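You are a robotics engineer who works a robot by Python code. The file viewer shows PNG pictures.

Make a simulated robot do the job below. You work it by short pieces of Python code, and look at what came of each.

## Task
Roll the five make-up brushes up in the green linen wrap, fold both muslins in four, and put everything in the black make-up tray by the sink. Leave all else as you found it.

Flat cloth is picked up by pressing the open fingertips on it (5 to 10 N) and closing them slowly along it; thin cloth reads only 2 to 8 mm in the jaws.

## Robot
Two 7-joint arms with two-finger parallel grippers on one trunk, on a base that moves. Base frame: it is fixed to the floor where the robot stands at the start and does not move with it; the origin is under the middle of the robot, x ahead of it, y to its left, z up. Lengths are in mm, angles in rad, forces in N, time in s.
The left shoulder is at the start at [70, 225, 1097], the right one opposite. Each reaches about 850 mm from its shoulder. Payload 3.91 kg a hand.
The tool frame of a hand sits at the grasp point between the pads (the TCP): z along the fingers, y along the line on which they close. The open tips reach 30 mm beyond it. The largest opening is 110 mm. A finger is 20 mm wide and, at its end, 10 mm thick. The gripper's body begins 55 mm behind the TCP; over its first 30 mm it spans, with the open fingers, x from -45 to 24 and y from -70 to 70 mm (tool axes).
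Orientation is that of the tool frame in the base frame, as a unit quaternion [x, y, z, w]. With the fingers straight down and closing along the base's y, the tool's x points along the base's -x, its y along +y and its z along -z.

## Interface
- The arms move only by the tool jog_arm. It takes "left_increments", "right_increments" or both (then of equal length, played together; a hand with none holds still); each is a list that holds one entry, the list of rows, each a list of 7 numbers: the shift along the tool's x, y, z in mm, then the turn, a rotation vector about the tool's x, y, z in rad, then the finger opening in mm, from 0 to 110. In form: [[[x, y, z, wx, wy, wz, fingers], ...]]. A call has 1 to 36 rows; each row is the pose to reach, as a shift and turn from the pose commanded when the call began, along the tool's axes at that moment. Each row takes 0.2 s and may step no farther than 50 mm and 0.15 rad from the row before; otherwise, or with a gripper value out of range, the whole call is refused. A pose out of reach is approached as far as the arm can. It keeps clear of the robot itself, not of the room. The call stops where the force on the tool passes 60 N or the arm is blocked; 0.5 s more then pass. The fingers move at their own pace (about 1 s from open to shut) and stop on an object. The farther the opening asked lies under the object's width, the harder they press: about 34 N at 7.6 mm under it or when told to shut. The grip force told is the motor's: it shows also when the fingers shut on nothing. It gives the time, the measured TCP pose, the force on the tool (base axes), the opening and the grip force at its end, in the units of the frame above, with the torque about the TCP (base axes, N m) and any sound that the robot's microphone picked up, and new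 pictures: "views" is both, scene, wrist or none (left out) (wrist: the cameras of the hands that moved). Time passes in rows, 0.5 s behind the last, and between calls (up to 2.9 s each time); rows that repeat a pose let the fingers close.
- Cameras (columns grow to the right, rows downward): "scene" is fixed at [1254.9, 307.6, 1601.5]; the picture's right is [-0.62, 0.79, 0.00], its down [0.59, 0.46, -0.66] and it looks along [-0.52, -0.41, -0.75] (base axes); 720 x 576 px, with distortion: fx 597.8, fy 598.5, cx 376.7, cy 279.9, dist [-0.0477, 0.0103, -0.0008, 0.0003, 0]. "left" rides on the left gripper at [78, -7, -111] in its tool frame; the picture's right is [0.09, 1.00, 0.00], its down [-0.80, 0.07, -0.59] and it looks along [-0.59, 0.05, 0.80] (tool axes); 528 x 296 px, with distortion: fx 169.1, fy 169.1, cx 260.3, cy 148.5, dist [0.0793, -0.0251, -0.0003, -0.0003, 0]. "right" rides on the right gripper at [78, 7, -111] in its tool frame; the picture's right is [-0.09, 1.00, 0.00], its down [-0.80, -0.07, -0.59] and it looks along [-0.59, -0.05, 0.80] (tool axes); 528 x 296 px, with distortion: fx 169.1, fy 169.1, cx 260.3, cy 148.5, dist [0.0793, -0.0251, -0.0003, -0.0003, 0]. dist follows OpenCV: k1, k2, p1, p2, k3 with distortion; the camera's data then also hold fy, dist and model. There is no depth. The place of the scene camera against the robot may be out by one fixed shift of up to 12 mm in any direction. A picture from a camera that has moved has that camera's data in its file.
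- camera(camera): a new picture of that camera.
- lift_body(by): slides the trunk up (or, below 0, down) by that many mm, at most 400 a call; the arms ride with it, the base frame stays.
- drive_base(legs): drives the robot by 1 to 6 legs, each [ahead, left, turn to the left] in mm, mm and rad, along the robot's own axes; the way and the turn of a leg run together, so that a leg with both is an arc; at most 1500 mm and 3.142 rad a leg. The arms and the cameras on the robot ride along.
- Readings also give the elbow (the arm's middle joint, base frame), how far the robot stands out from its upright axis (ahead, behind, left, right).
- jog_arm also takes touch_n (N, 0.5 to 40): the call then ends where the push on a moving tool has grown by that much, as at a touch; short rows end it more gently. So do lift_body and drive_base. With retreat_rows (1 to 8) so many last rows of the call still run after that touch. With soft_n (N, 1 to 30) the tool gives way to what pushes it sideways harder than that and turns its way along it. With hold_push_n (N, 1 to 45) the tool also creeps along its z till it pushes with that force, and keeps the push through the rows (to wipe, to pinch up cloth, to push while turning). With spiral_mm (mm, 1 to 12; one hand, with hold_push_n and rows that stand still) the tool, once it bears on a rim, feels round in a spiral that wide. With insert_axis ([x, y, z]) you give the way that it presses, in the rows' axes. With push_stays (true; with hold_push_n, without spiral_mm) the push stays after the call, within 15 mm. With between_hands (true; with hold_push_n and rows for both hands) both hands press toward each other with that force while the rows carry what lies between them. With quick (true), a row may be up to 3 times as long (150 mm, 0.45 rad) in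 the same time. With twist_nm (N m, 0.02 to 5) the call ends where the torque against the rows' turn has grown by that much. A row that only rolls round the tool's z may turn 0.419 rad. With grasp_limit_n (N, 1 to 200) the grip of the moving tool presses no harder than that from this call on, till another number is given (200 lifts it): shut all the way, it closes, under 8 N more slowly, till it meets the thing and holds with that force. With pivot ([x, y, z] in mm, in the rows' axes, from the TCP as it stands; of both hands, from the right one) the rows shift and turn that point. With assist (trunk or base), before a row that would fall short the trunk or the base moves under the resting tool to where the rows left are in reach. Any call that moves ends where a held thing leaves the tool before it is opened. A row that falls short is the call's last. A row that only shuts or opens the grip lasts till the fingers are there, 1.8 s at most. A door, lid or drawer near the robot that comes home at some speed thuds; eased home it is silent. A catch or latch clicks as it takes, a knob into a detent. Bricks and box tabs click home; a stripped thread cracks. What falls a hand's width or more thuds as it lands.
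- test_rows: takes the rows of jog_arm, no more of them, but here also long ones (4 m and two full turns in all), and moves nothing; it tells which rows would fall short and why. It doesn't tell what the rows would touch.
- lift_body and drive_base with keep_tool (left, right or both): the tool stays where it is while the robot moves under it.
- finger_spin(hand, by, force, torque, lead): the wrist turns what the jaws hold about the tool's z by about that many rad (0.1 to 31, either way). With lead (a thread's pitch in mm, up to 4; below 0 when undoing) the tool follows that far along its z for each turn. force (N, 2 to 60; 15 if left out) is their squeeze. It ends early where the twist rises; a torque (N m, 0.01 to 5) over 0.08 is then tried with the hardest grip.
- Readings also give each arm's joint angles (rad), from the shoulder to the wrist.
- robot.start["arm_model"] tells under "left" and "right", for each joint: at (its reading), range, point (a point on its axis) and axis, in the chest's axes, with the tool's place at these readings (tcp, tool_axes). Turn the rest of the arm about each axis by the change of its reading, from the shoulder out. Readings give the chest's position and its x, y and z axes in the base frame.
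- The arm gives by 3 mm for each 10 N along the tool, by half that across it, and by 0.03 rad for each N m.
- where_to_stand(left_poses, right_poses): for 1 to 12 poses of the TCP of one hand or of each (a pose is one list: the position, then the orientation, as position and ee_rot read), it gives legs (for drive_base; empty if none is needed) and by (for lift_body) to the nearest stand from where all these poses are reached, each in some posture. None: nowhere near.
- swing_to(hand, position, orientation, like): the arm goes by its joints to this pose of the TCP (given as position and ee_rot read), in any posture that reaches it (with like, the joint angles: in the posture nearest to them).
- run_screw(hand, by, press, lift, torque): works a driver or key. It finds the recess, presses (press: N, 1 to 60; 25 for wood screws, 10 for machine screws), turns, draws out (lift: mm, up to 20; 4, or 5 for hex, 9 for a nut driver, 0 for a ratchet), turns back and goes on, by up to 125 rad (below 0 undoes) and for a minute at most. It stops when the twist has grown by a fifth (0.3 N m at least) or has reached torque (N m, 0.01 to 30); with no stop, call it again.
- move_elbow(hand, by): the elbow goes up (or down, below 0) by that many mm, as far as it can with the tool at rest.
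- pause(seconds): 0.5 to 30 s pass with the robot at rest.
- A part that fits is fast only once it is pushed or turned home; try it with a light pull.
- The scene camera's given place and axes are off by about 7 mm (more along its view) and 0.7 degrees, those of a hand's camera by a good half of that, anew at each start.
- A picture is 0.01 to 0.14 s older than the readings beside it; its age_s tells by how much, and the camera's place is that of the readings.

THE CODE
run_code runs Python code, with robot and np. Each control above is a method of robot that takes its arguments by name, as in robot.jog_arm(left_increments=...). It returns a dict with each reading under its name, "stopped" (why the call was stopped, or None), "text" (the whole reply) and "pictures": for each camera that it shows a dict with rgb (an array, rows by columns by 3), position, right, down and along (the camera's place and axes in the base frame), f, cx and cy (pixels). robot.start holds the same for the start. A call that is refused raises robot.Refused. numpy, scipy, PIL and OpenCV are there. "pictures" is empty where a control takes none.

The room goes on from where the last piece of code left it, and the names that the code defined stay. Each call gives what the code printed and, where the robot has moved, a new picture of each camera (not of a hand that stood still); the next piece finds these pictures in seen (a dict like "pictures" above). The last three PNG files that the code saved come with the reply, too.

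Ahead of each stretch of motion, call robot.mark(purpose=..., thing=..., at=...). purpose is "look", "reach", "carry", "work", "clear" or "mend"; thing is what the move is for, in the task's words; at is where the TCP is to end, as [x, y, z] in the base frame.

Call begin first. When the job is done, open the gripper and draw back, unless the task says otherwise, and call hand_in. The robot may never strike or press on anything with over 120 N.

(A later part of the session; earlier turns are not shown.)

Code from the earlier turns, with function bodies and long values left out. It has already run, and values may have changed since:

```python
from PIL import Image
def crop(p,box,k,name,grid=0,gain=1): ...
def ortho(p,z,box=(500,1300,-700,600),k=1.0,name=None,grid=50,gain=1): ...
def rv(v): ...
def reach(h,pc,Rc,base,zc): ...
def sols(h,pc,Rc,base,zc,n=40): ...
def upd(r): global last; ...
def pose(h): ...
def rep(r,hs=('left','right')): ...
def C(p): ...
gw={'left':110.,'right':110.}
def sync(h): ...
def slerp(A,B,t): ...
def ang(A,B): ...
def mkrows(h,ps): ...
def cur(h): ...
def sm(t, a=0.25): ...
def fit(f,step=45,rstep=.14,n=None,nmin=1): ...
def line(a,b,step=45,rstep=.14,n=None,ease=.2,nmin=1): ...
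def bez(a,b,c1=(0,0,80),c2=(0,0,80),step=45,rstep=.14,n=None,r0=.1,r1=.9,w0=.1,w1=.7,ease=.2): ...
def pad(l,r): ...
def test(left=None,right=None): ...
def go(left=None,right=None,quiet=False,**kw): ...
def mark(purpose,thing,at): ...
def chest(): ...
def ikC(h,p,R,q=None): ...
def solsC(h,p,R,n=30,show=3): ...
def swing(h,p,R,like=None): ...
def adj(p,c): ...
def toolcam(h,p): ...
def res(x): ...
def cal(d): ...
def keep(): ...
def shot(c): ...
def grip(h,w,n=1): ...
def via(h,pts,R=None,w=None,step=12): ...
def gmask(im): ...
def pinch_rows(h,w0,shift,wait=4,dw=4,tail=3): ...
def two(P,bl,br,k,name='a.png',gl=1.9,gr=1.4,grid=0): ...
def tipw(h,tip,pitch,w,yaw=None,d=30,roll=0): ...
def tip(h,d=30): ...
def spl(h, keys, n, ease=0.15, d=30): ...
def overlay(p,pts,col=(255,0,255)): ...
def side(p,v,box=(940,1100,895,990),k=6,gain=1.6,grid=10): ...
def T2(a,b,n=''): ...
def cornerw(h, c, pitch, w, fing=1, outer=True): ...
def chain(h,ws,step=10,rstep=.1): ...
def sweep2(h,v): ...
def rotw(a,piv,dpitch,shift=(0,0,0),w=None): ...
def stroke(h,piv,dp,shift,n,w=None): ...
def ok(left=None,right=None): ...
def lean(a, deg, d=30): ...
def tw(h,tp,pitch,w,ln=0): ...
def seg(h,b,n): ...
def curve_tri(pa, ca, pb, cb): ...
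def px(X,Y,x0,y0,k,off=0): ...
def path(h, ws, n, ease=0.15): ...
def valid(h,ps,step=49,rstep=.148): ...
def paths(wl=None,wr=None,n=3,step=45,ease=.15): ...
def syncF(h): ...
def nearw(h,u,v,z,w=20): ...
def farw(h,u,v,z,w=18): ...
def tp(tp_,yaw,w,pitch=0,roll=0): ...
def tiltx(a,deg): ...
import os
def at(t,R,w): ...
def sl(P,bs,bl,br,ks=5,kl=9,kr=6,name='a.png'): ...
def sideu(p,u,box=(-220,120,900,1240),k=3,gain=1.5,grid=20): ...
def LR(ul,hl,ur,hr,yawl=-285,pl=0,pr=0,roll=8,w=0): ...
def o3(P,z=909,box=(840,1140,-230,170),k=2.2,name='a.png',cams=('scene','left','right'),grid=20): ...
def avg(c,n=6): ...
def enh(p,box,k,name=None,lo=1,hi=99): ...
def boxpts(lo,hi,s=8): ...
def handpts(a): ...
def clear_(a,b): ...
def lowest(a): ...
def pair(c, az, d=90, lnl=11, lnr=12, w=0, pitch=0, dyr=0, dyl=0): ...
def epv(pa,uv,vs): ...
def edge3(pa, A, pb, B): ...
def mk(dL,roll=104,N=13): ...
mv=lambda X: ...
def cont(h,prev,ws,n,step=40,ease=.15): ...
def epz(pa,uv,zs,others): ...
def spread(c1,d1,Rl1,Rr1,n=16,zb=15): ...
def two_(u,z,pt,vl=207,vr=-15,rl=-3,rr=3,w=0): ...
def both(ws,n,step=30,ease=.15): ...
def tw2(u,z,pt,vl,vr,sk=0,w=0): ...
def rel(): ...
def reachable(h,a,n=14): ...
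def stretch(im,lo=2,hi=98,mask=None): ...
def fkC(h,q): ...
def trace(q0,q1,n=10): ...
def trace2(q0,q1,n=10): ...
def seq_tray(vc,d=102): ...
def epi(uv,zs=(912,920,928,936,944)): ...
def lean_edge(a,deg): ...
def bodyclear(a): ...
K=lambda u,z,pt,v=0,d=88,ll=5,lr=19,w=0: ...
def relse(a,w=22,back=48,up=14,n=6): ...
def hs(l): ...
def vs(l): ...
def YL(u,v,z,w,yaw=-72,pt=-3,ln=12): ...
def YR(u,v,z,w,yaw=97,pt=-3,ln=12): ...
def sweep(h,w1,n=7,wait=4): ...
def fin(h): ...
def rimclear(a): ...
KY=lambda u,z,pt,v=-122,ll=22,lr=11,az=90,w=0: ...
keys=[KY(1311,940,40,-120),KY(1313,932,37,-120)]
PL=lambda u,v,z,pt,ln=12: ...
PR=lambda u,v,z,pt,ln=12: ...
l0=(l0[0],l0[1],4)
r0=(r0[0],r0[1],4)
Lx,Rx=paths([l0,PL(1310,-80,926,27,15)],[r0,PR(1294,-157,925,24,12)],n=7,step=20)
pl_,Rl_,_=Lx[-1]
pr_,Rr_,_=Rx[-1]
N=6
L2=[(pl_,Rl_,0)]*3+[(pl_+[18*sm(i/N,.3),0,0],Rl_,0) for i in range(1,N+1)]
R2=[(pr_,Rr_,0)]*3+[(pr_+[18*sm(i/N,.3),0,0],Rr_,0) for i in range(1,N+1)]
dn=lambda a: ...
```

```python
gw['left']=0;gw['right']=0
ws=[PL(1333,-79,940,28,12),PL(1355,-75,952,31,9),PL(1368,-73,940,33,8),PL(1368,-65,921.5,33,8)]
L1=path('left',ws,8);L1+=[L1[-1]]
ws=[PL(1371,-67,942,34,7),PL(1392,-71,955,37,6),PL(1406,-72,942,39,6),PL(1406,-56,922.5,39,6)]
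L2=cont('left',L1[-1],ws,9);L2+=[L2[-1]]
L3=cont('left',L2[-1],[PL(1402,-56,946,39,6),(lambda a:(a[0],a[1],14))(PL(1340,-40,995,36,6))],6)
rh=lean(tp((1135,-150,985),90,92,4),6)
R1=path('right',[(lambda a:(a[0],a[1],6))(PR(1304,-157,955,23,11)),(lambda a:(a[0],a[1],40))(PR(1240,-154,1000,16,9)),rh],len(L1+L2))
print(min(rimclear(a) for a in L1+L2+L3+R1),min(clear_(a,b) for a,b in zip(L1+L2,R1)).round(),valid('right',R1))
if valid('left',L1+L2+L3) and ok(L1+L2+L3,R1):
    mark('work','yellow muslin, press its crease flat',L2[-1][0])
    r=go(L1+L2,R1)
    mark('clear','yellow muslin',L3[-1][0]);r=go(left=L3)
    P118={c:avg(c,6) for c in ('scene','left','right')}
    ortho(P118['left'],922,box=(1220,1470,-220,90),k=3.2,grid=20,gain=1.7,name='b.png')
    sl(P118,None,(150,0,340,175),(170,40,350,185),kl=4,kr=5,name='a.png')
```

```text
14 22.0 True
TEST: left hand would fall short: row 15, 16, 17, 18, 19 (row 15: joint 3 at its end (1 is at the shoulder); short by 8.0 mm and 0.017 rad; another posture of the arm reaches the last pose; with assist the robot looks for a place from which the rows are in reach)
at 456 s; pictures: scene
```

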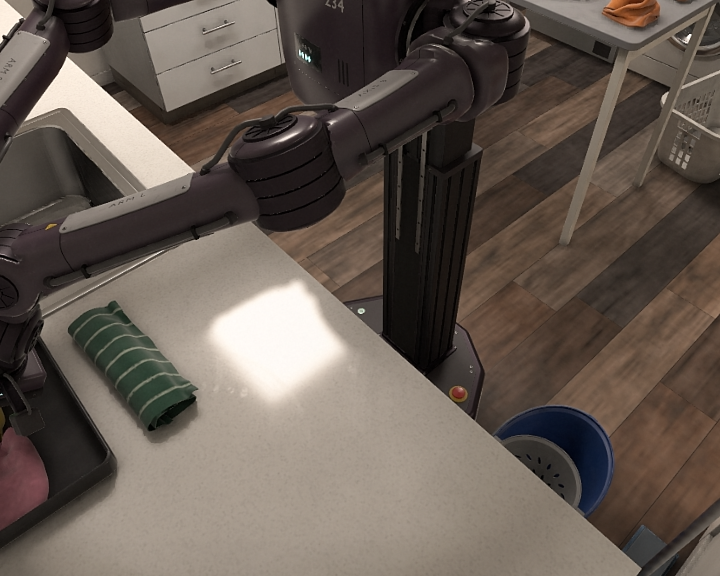

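```python
for uu,pt,ln in ((1402,40,12),(1400,41,14),(1398,42,14),(1394,42,16)):
    ws=[PL(1333,-79,940,28,14),PL(1353,-76,952,32,13),PL(1366,-74,940,34,12),PL(1366,-66,923,34,12)]
    L1=path('left',ws,8);L1+=[L1[-1]]
    ws=[PL(1369,-68,942,35,12),PL(uu-14,-72,955,pt-2,ln),PL(uu,-73,943,pt,ln),PL(uu,-57,924,pt,ln)]
    L2=cont('left',L1[-1],ws,9);L2+=[L2[-1]]
    L3=cont('left',L2[-1],[PL(uu-4,-57,946,pt,ln),(lambda a:(a[0],a[1],14))(PL(1335,-35,995,36,8))],6)
    k=valid('left',L1+L2+L3) and ok(L1+L2+L3,R1);print(uu,pt,ln,k,lowest(L2[-1]),min(rimclear(a) for a in L1+L2+L3),min(clear_(a,b) for a,b in zip(L1+L2,R1)).round())
    if k: break
if k:
    mark('work','yellow muslin, press its crease flat',L2[-1][0])
    r=go(L1+L2,R1)
    mark('clear','yellow muslin',L3[-1][0]);r=go(left=L3)
    P118={c:avg(c,6) for c in ('scene','left','right')}
    ortho(P118['left'],922,box=(1220,1470,-220,90),k=3.2,grid=20,gain=1.7,name='b.png')
    sl(P118,None,(150,0,340,175),(170,40,350,185),kl=4,kr=5,name='a.png')
```

```text
1402 40 12 True [1298.  -16.  939.] 24 25.0
t 460.3 stopped None
  left [1386.2  -51.7  948.5] z [ 0.63 -0.21 -0.75] x [ 0.14  0.98 -0.16] F [-0.8 -0.7  4.1] w 0.0 gf 14.3 q [ 1.47 -0.08 -2.15  0.32 -0.52  0.25  0.71]
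  right [1132.4 -153.2 1015.8] z [ 0.07  0.11 -0.99] x [ 0.01 -0.99 -0.11] F [ 2.1 -0.5  2.3] w 91.0 gf 0.1 q [ 1.85  0.28 -1.9   1.38 -1.24  0.28  1.13]
t 462.0 stopped None
  left [1317.5  -30.5 1019.8] z [ 0.58 -0.14 -0.8 ] x [ 0.08  0.99 -0.11] F [0.3 0.9 1. ] w 14.0 gf 0.0 q [ 1.75  0.27 -2.    1.05 -0.79 -0.04  0.82]
at 462 s; pictures: scene, right, left, b.png, a.png
```

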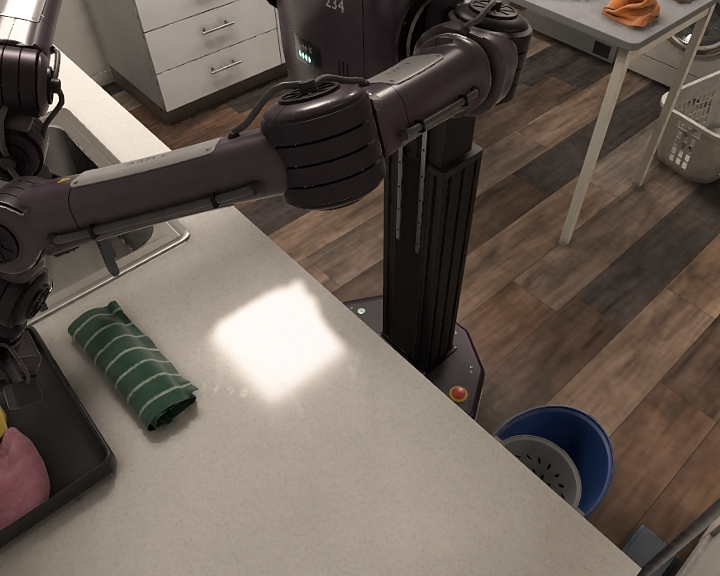

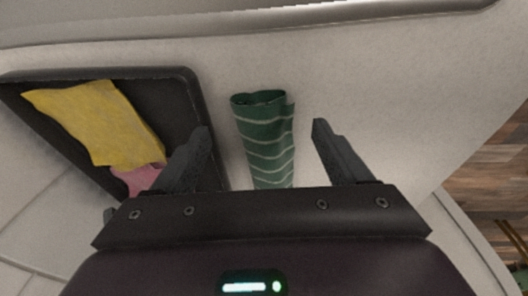

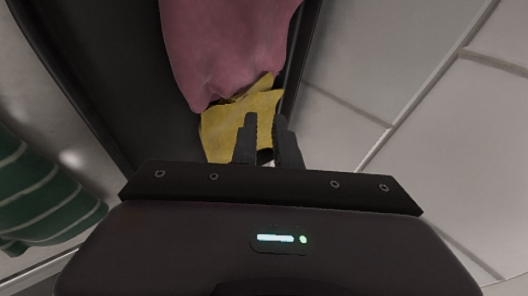

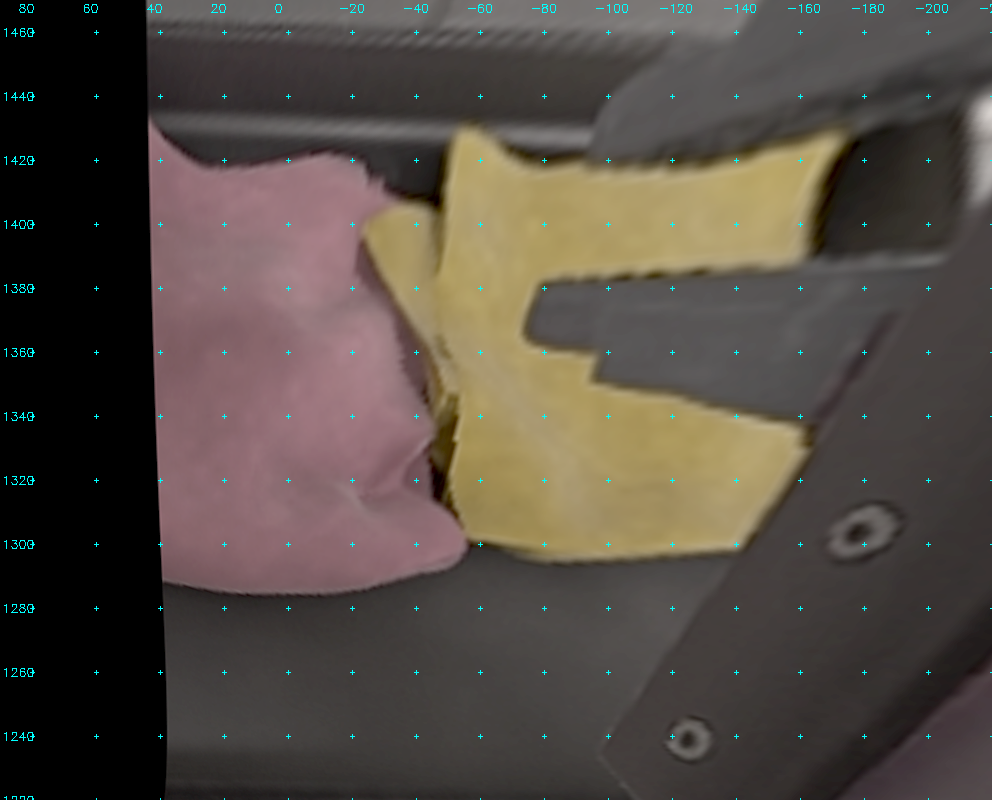

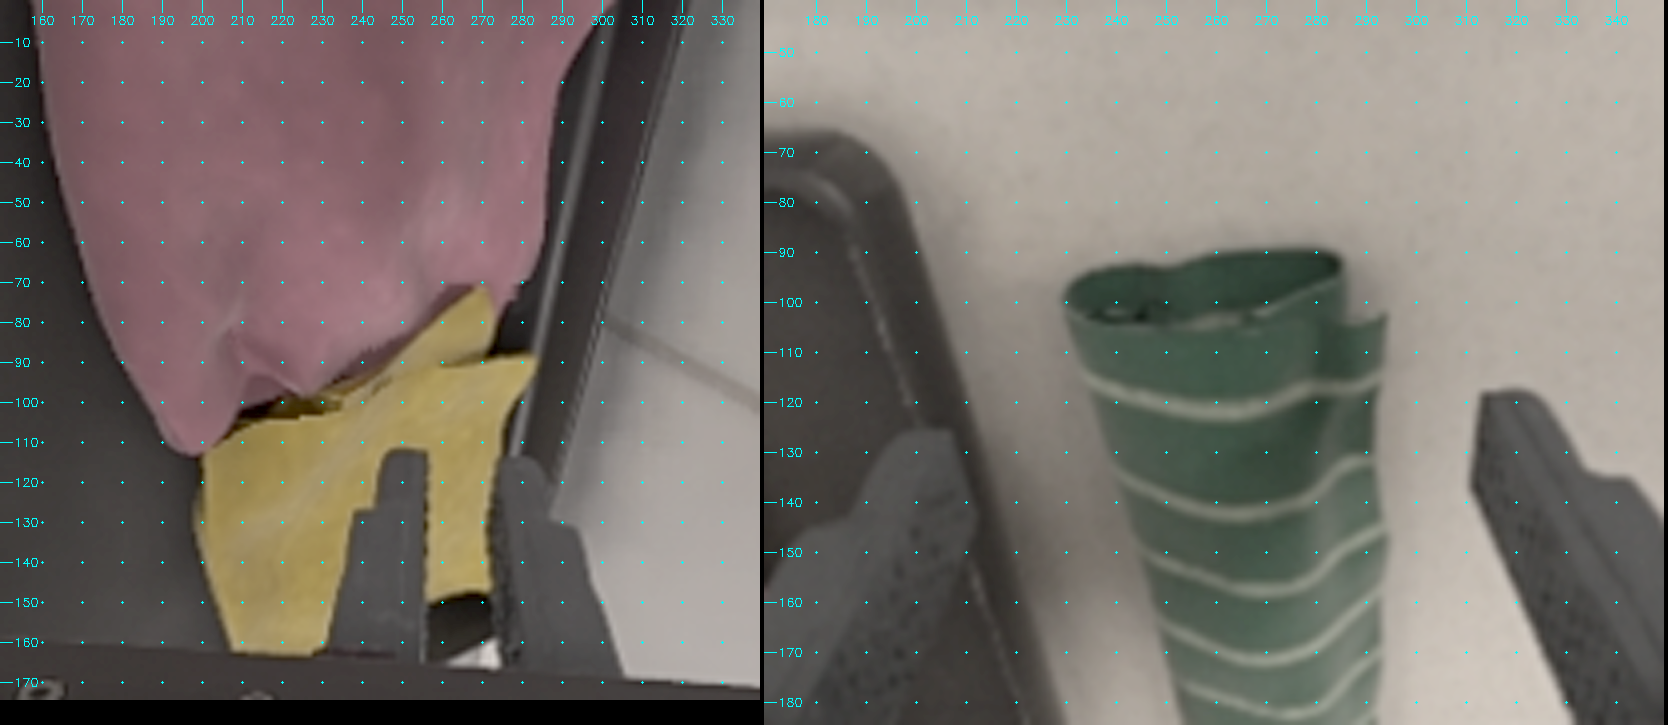

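```python
lh=lean(tp((1135,56,985),-90,92,4),6)
Lx=paths([lean(tp((1240,15,1002),-90,55,20),7),lh],None,n=9,step=35)[0]
if ok(left=Lx):
    mark('reach','the rolled wrap, its left end',lh[0])
    r=go(left=Lx)
    P119={c:avg(c,8) for c in ('scene','left','right')}
    a=enh(P119['left'],(215,75,310,150),8) if False else None
    ims=[]
    for c,b,k,g in (('left',(215,75,310,160),8,2.2),('right',(215,75,310,160),8,1.9),('scene',(130,370,210,440),8,2.0),('scene',(60,290,140,360),8,2.0)):
        crop(P119[c],b,k,'_t.png',gain=g,grid=10);ims.append(np.array(Image.open('_t.png')))
    os.remove('_t.png');Image.fromarray(vs([hs(ims[:2]),hs(ims[2:])])).save('a.png')
    o=[ortho(P119[c],z,box=(1070,1230,-200,110),k=2.5,grid=20,gain=1.7) for c,z in (('left',910),('right',910),('left',940),('right',940),('scene',910),('scene',940))]
    Image.fromarray(vs([hs(o[:2]),hs(o[2:4]),hs(o[4:])])).save('b.png')
```

```text
t 464.4 stopped None
  left [1132.7   60.6 1016.5] z [ 0.07 -0.1  -0.99] x [ 0.01  1.   -0.1 ] F [-1.1 -0.5 -0.6] w 92.3 gf 0.0 q [ 1.9   0.61 -1.98  1.52 -1.24  0.28  0.92]
at 464 s; pictures: scene, left, a.png, b.png
```

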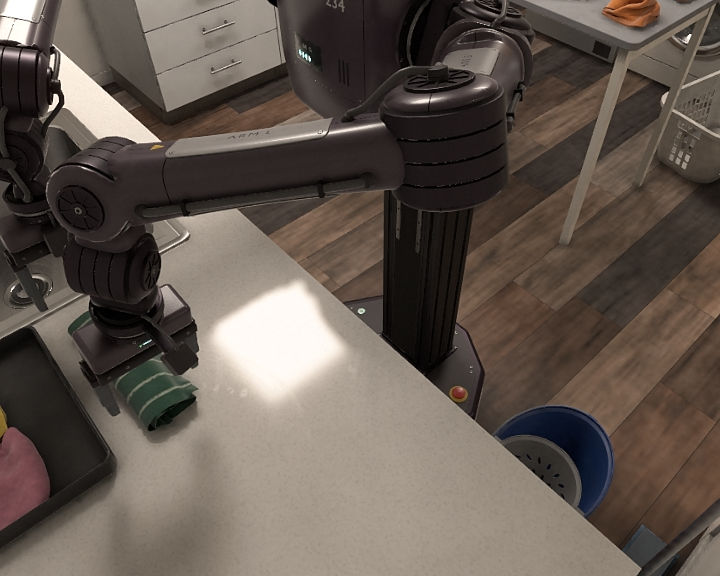

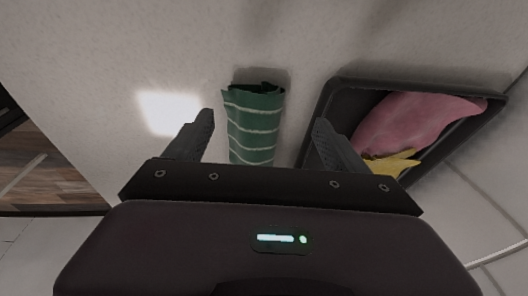

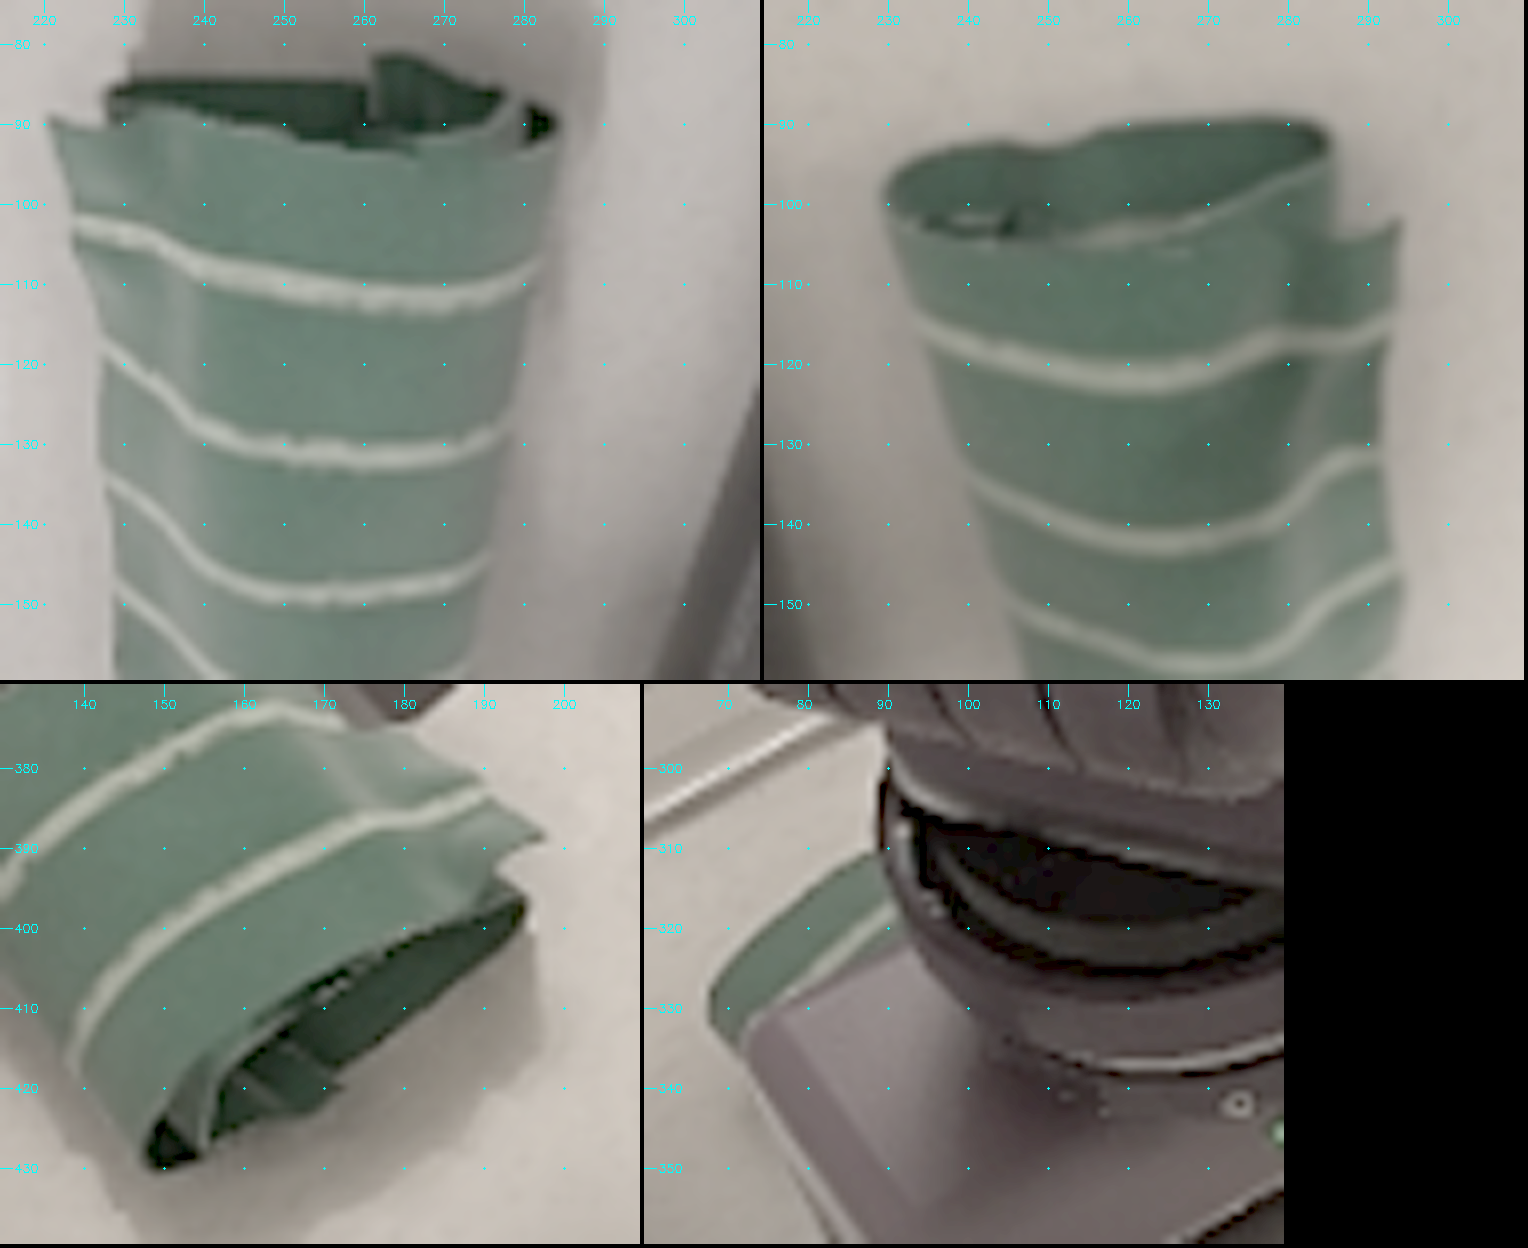

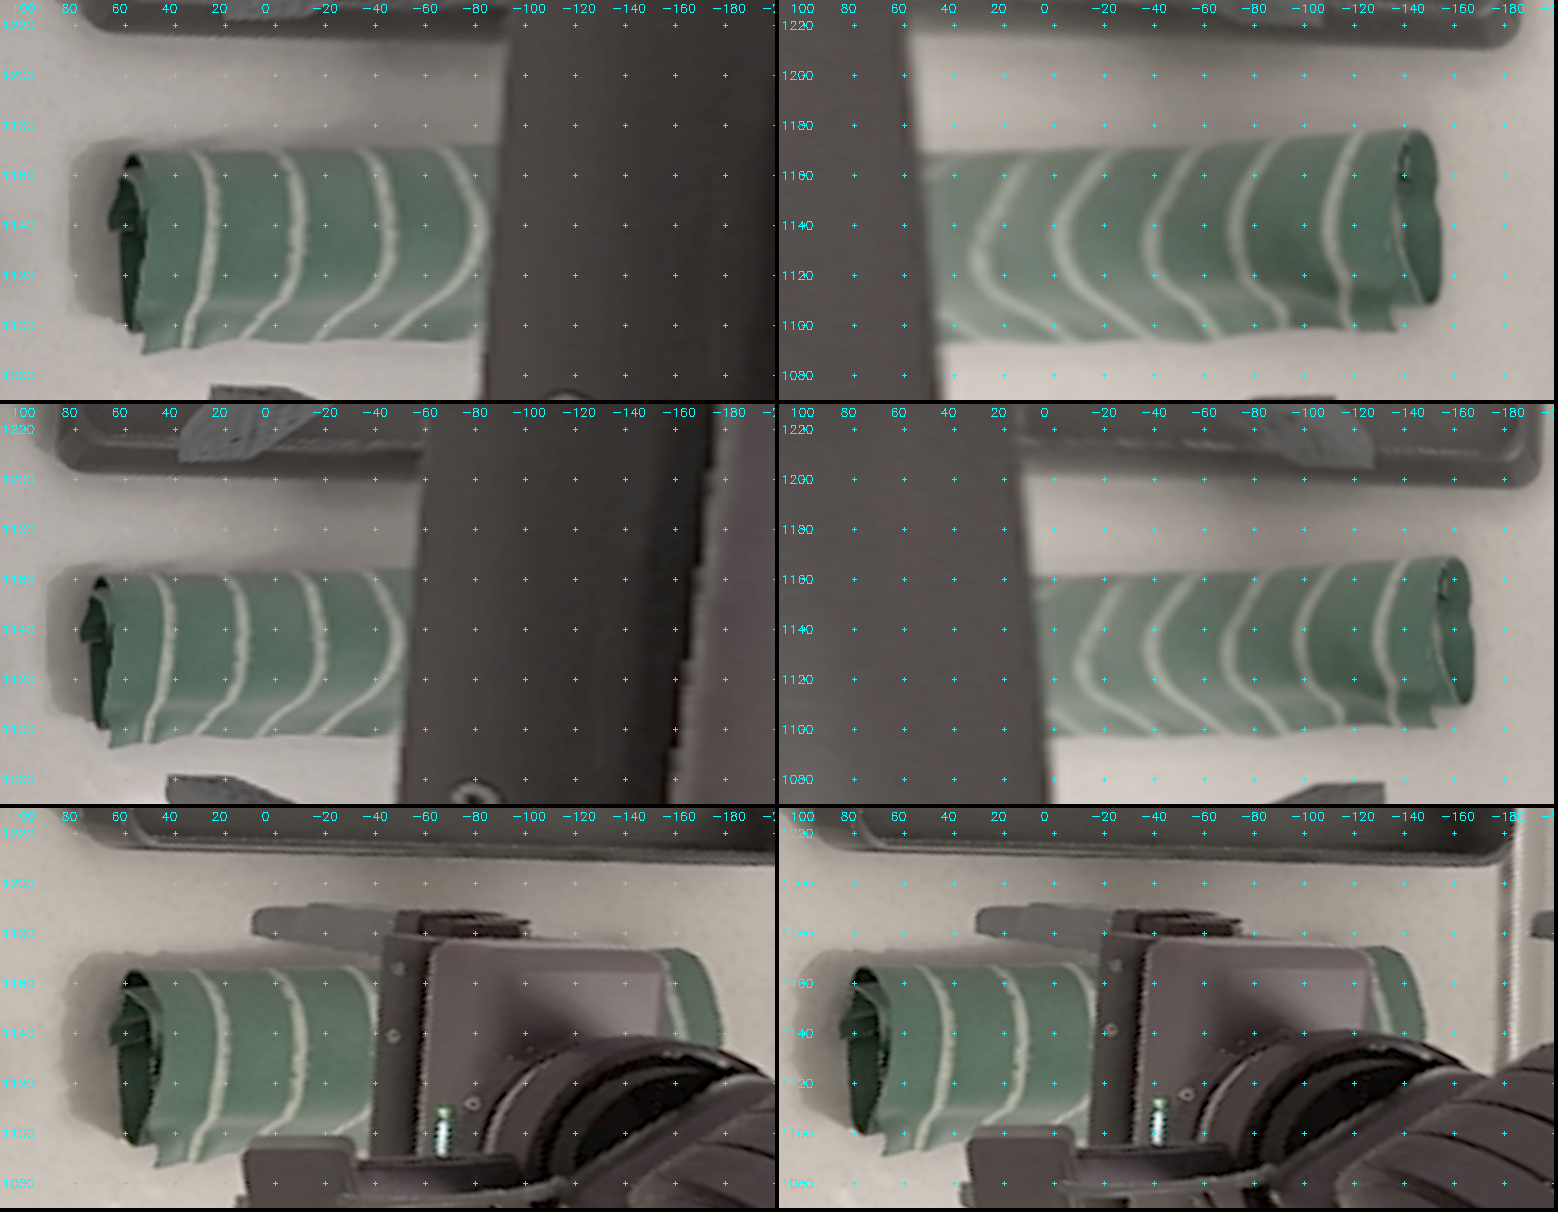

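```python
def RL(u,v,z,w,pt,ln=3): return lean(tp((u,v,z),-90,w,pt),ln)
def RR(u,v,z,w,pt,ln=3): return lean(tp((u,v,z),90,w,pt),ln)
g=(RL(1130,52,912.5,92,0),RR(1136,-143,912.5,92,0))
for pt in (6,10,13,16,19):
    for uu in (1262,):
        a,b=RL(uu,39,920,8,pt),RR(uu,-156,920,8,pt);a2,b2=RL(uu+6,39,921,30,pt),RR(uu+6,-156,921,30,pt)
        print(pt,ok([g[0],RL(1180,46,975,8,6),RL(1275,39,965,8,pt+3),a,a2],[g[1],RR(1183,-149,975,8,6),RR(1275,-156,965,8,pt+3),b,b2]),rimclear(a),rimclear(b),rimclear(a2),rimclear(b2))
print(rimclear(g[0]),rimclear(g[1]))
```

```text
TEST: right hand would fall short: row 5 (row 5: joint 3 at its end (1 is at the shoulder); short by 6.0 mm and 0.0 rad; another posture of the arm reaches the last pose; with assist the robot looks for a place from which the rows are in reach)
6 False 20 20 15 15
10 True 18 18 13 13
13 True 16 16 12 12
16 True 15 15 10 10
19 True 13 13 8 8
26 20
at 464 s; pictures: scene
```

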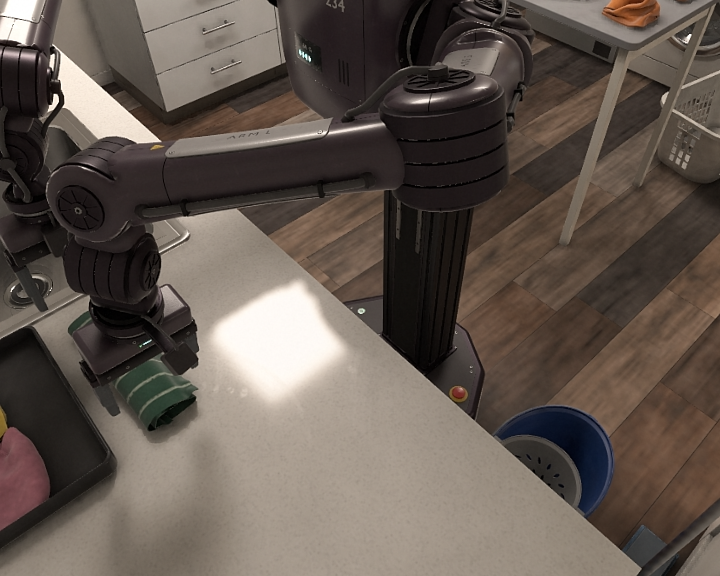

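```python
Lx,Rx=paths([RL(1130,53,945,92,1),g[0]],[RR(1136,-144,945,92,1),g[1]],n=6,step=20)
if ok(Lx,Rx):
    mark('reach','the rolled wrap, both ends',g[0][0])
    r=go(Lx,Rx)
    P120={c:avg(c,3) for c in ('left','right')}
    sl(P120,None,(190,70,340,170),(190,75,340,185),kl=5,kr=5,name='b.png')
    n=6
    L2=[(g[0][0]+[3*i/n,0,0],g[0][1],92-(92-44)*i/n) for i in range(1,n+1)];R2=[(g[1][0]+[2*i/n,0,0],g[1][1],92-(92-44)*i/n) for i in range(1,n+1)]
    mark('work','the rolled wrap, gather its ends',g[0][0])
    r=go(L2,R2,grasp_limit_n=20)
    P121={c:avg(c,3) for c in ('scene','left','right')}
    sl(P121,None,(190,70,340,170),(190,75,340,185),kl=5,kr=5,name='a.png')
```

```text
t 466.9 stopped None
  left [1129.3   54.2  944.5] z [-0.01 -0.05 -1.  ] x [ 0.    1.   -0.05] F [-1.1 -0.4 -0.1] w 92.3 gf 0.1 q [ 1.76  0.51 -2.02  1.41 -1.2   0.25  0.9 ]
  right [1135.6 -145.4  943.2] z [ 0.    0.05 -1.  ] x [ 0.   -1.   -0.05] F [0.3 0.2 0.5] w 91.0 gf 0.1 q [ 1.71  0.15 -1.97  1.2  -1.21  0.28  1.07]
t 470.4 stopped None
  left [1132.8   54.6  944.8] z [-0.01 -0.05 -1.  ] x [ 0.    1.   -0.05] F [-1.8  0.8  0.1] w 43.0 gf 0.0 q [ 1.76  0.5  -2.02  1.39 -1.21  0.26  0.9 ]
  right [1138.  -144.7  943. ] z [-0.    0.05 -1.  ] x [ 0.   -1.   -0.05] F [ 0.3  0.1 -0.4] w 43.2 gf 0.5 q [ 1.71  0.14 -1.97  1.18 -1.22  0.29  1.06]
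at 470 s; pictures: scene, right, left, b.png, a.png
```

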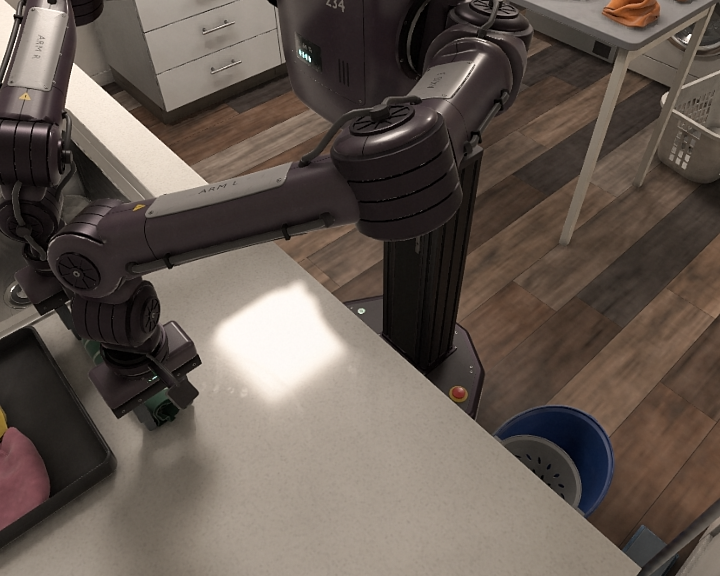

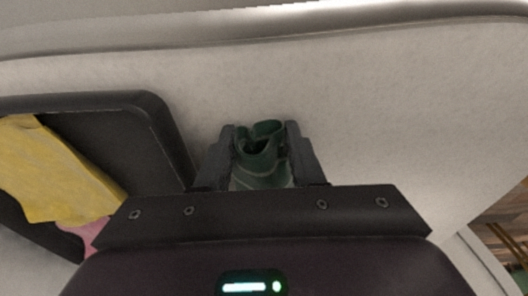

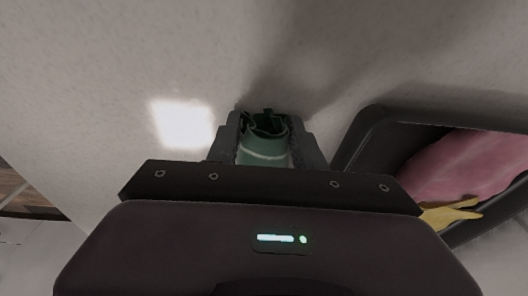

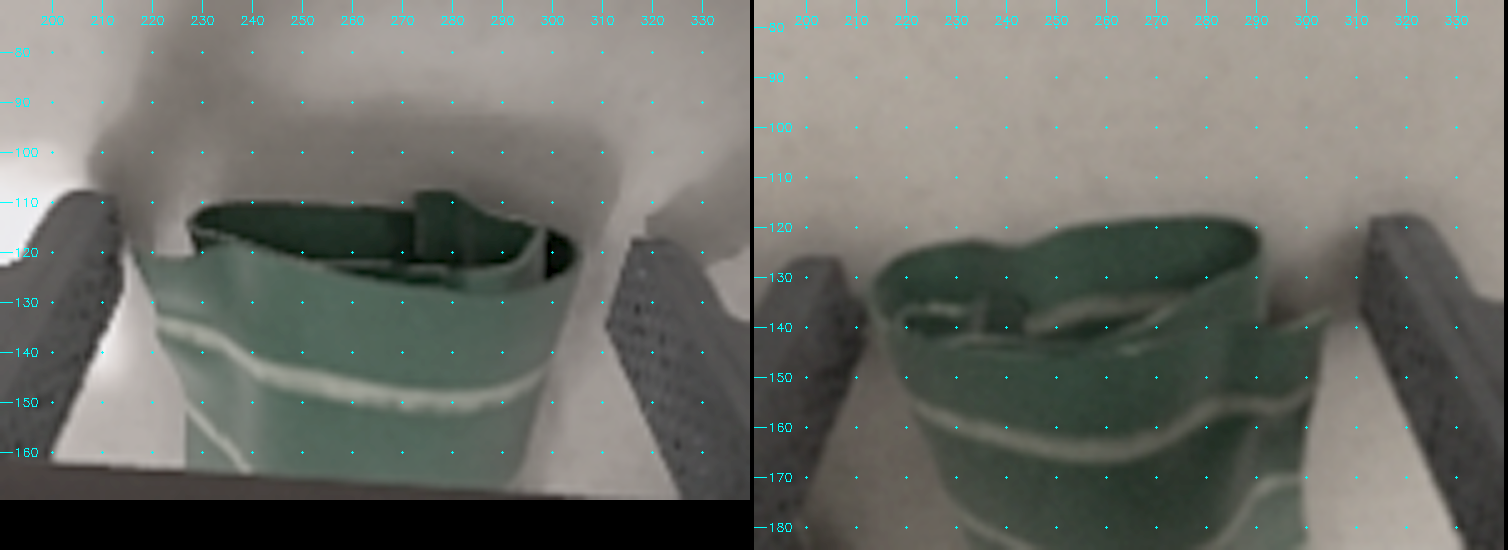

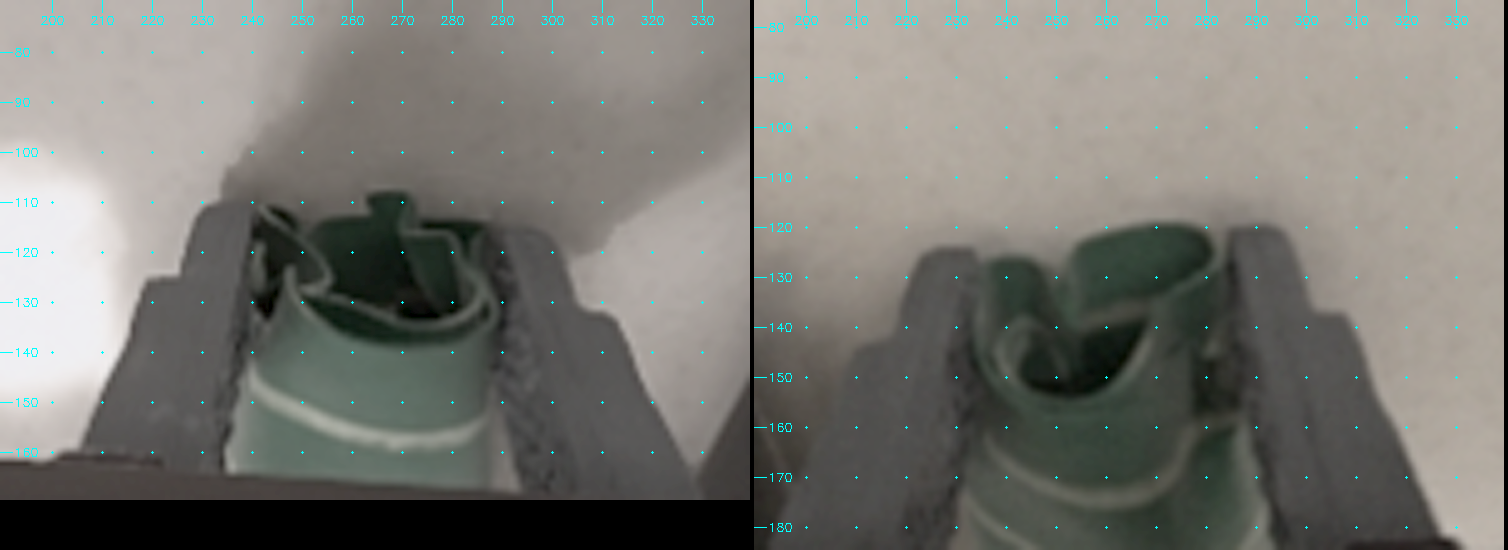

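```python
a=cur('left');b=cur('right');n=6
L2=[(a[0]+[0,-5*min(1,i/3),0],a[1],44*(1-i/n)) for i in range(1,n+1)];R2=[(b[0]+[0,5*min(1,i/3),0],b[1],44*(1-i/n)) for i in range(1,n+1)]
L2+=[L2[-1]]*2;R2+=[R2[-1]]*2
r=go(L2,R2,grasp_limit_n=22)
P122={c:avg(c,3) for c in ('scene','left','right')}
sl(P122,None,(210,85,320,175),(205,95,315,190),kl=7,kr=7,name='a.png')
```

```text
t 474.0 stopped None
  left [1132.5   50.5  945.8] z [-0.01 -0.05 -1.  ] x [-0.    1.   -0.05] F [-1.1  4.9  2.2] w 7.0 gf 20.0 q [ 1.77  0.49 -2.03  1.39 -1.2   0.27  0.92]
  right [1137.4 -141.3  943.7] z [-0.    0.05 -1.  ] x [-0.   -1.   -0.05] F [ 1.4 -4.8 -0.1] w 3.2 gf 19.9 q [ 1.71  0.13 -1.97  1.16 -1.23  0.29  1.06]
at 474 s; pictures: scene, right, left, a.png
```

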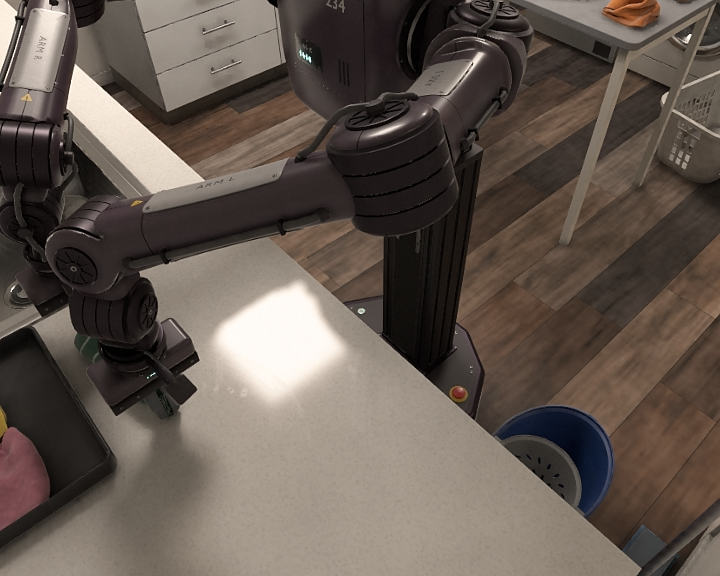

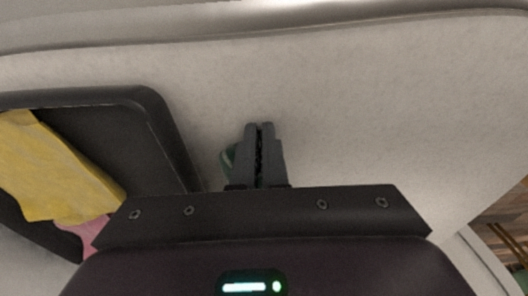

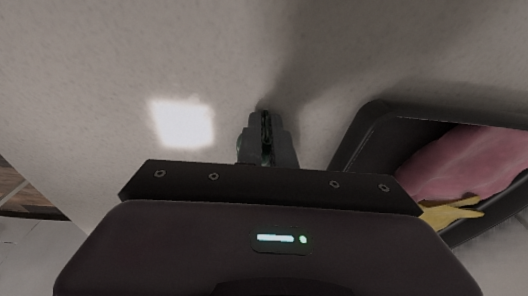

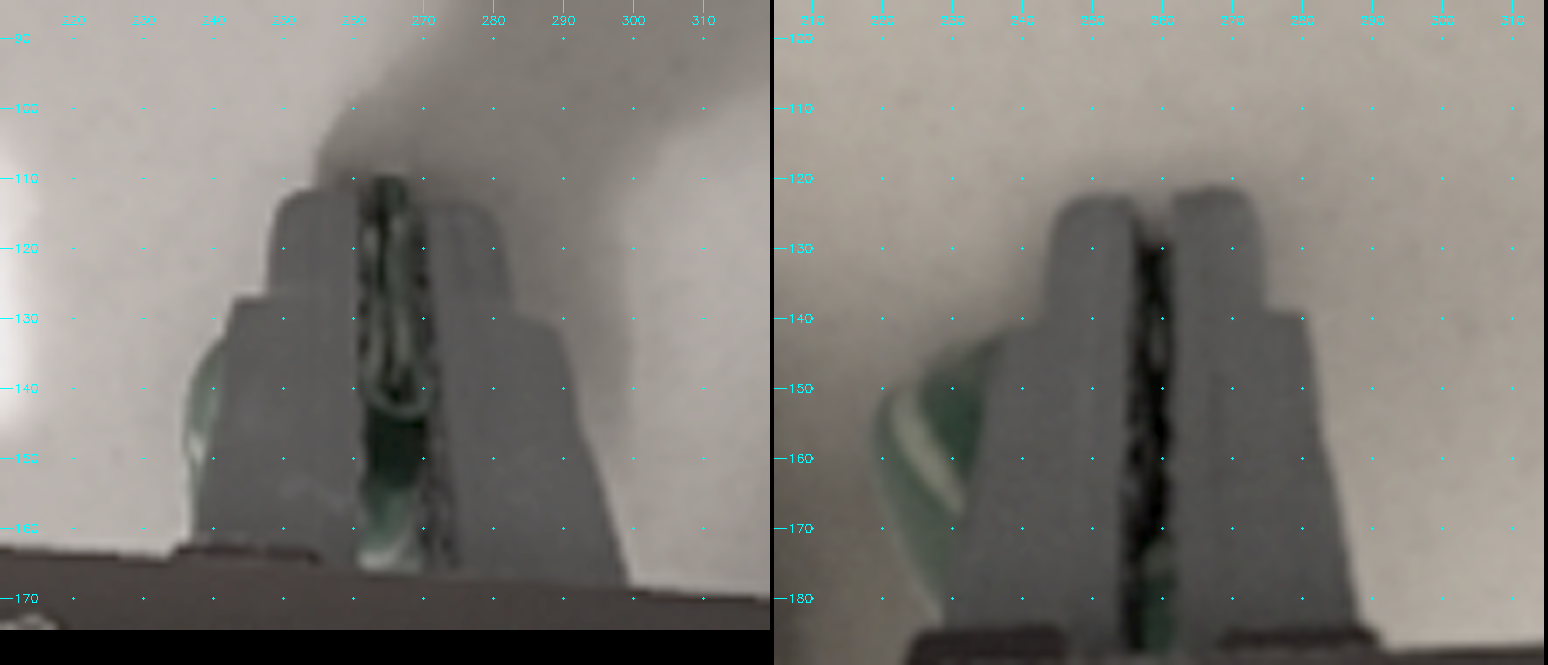

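```python
a=cur('left');b=cur('right');n=6
L2=[(a[0]+[0,.4*min(1,i/2),20*sm(i/n,.4)],a[1],0) for i in range(1,n+1)];R2=[(b[0]+[0,-.4*min(1,i/2),20*sm(i/n,.4)],b[1],0) for i in range(1,n+1)]
mark('carry','the rolled wrap to the tray',(1262,-156,950))
r=go(L2,R2,grasp_limit_n=28)
P123={c:avg(c,3) for c in ('scene','left','right')}
sl(P123,(50,300,210,440),(210,75,320,175),(205,85,315,190),ks=4,kl=5,kr=5,name='a.png')
```

```text
t 475.5 stopped None
  left [1132.5   50.8  964.1] z [-0.01 -0.05 -1.  ] x [-0.    1.   -0.05] F [0.2 3.7 0.5] w 6.0 gf 33.9 q [ 1.8   0.49 -2.02  1.4  -1.24  0.28  0.92]
  right [1137.7 -141.   962.5] z [-0.    0.04 -1.  ] x [-0.   -1.   -0.04] F [ 0.6 -3.9 -1. ] w 2.9 gf 34.5 q [ 1.74  0.13 -1.95  1.18 -1.26  0.31  1.06]
at 475 s; pictures: scene, right, left, a.png
```

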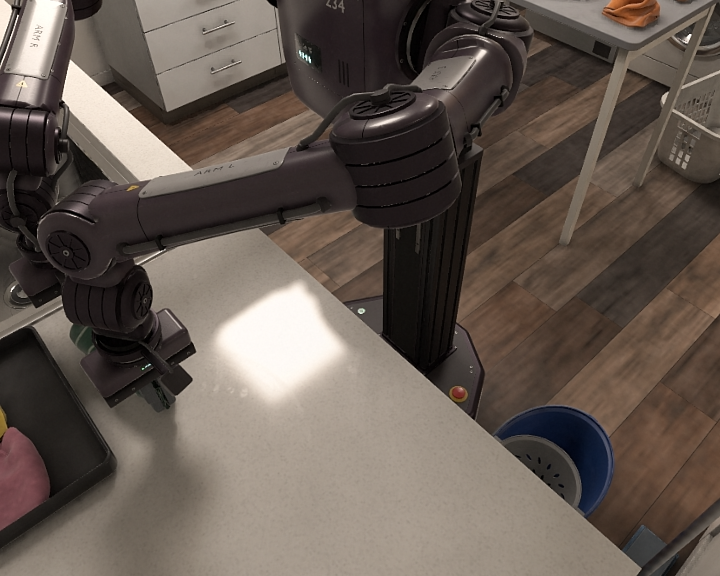

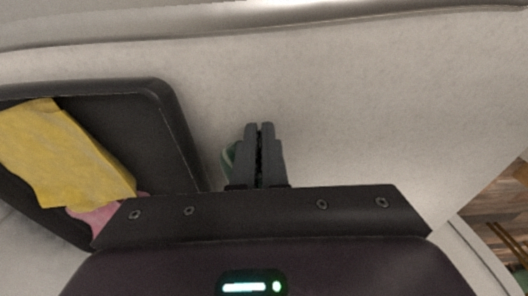

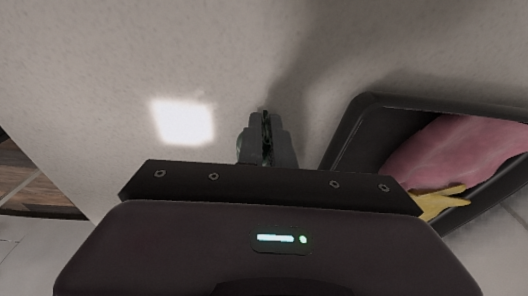

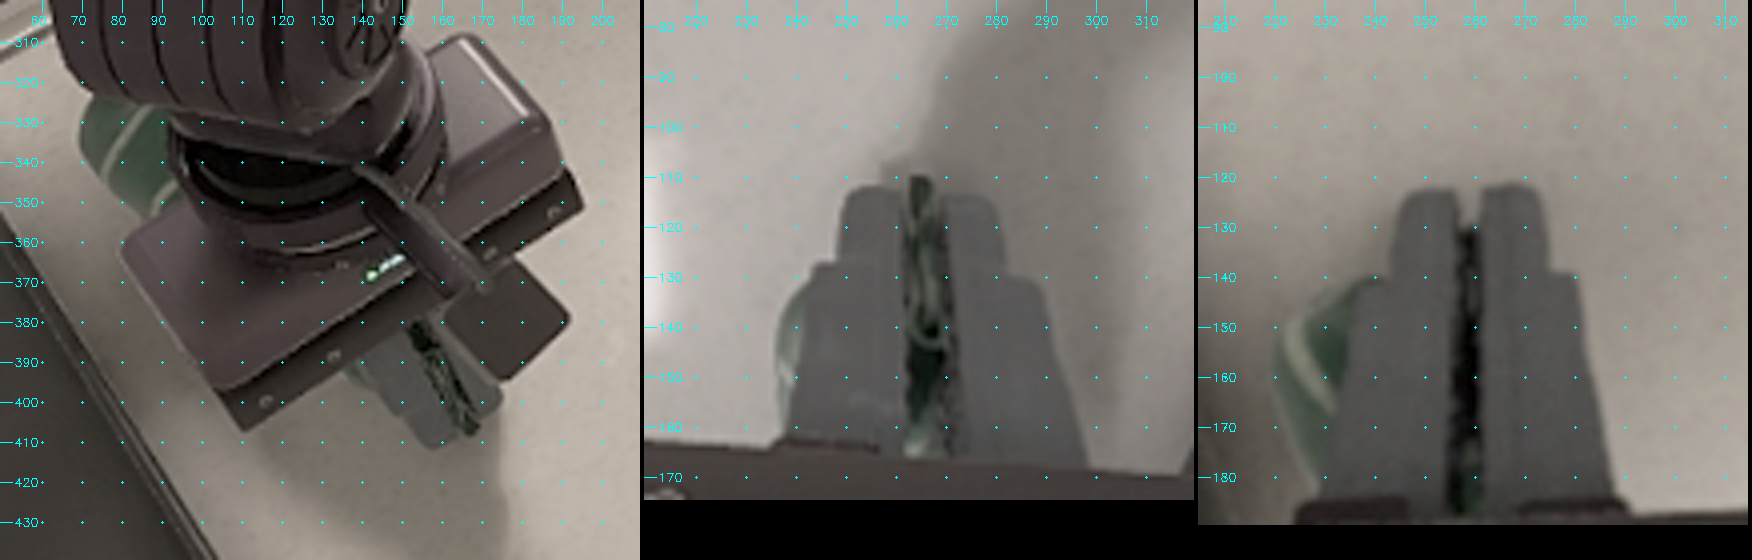

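```python
tl,tr=tip('left'),tip('right');c0=(tl+tr)/2;a=cur('left');b=cur('right');print(tl,tr)
def rig(c,pt,yw=0):
    Q=rv([0,-np.radians(pt),0])@rv([0,0,np.radians(yw)]);c=np.array(c,float)
    return (c+Q@(a[0]-c0),Q@a[1],0),(c+Q@(b[0]-c0),Q@b[1],0)
keys=[rig((1145,-46,957),2),rig((1205,-52,972),8,-1),rig((1262,-57,962),13,-2),rig((1270,-58,943),14,-2),rig((1259,-58,921),12,-2)]
Lx,Rx=paths([k[0] for k in keys],[k[1] for k in keys],n=22,step=18,ease=.2)
print(len(Lx),min(rimclear(x) for x in Lx+Rx),[round(np.linalg.norm(x[0]+30*x[1][:,2]-y[0]-30*y[1][:,2]),1) for x,y in zip(Lx,Rx)][::3],Lx[-1][0]+30*Lx[-1][1][:,2],Rx[-1][0]+30*Rx[-1][1][:,2])
if ok(Lx,Rx):
    mark('carry','the rolled wrap into the tray',Rx[-1][0])
    r=go(Lx,Rx)
    P124={c:avg(c,3) for c in ('scene','left','right')}
    sl(P124,(0,330,160,500),(190,75,340,175),(190,85,340,190),ks=4,kl=3,kr=3,name='a.png')
```

```text
[1133.    47.4  932.5] [1138.  -138.4  932.5]
22 17 [np.float64(185.9), np.float64(185.8), np.float64(185.8), np.float64(185.9), np.float64(185.9), np.float64(185.9), np.float64(185.9), np.float64(185.9)] [1259.73   34.93  921.15] [1258.27 -150.93  920.85]
t 480.2 stopped None
  left [1254.9   37.7  954.3] z [ 0.2  -0.05 -0.98] x [ 0.04  1.   -0.04] F [-0.8  5.3  3.7] w 5.7 gf 33.9 q [ 1.71  0.24 -2.08  0.9  -1.07  0.3   0.71]
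  right [1253.1 -153.8  951.1] z [ 0.21  0.05 -0.98] x [-0.03 -1.   -0.06] F [ 2.  -5.3  0.1] w 2.9 gf 33.8 q [ 1.66 -0.05 -2.08  0.69 -1.09  0.33  0.89]
at 480 s; pictures: scene, right, left, a.png
```

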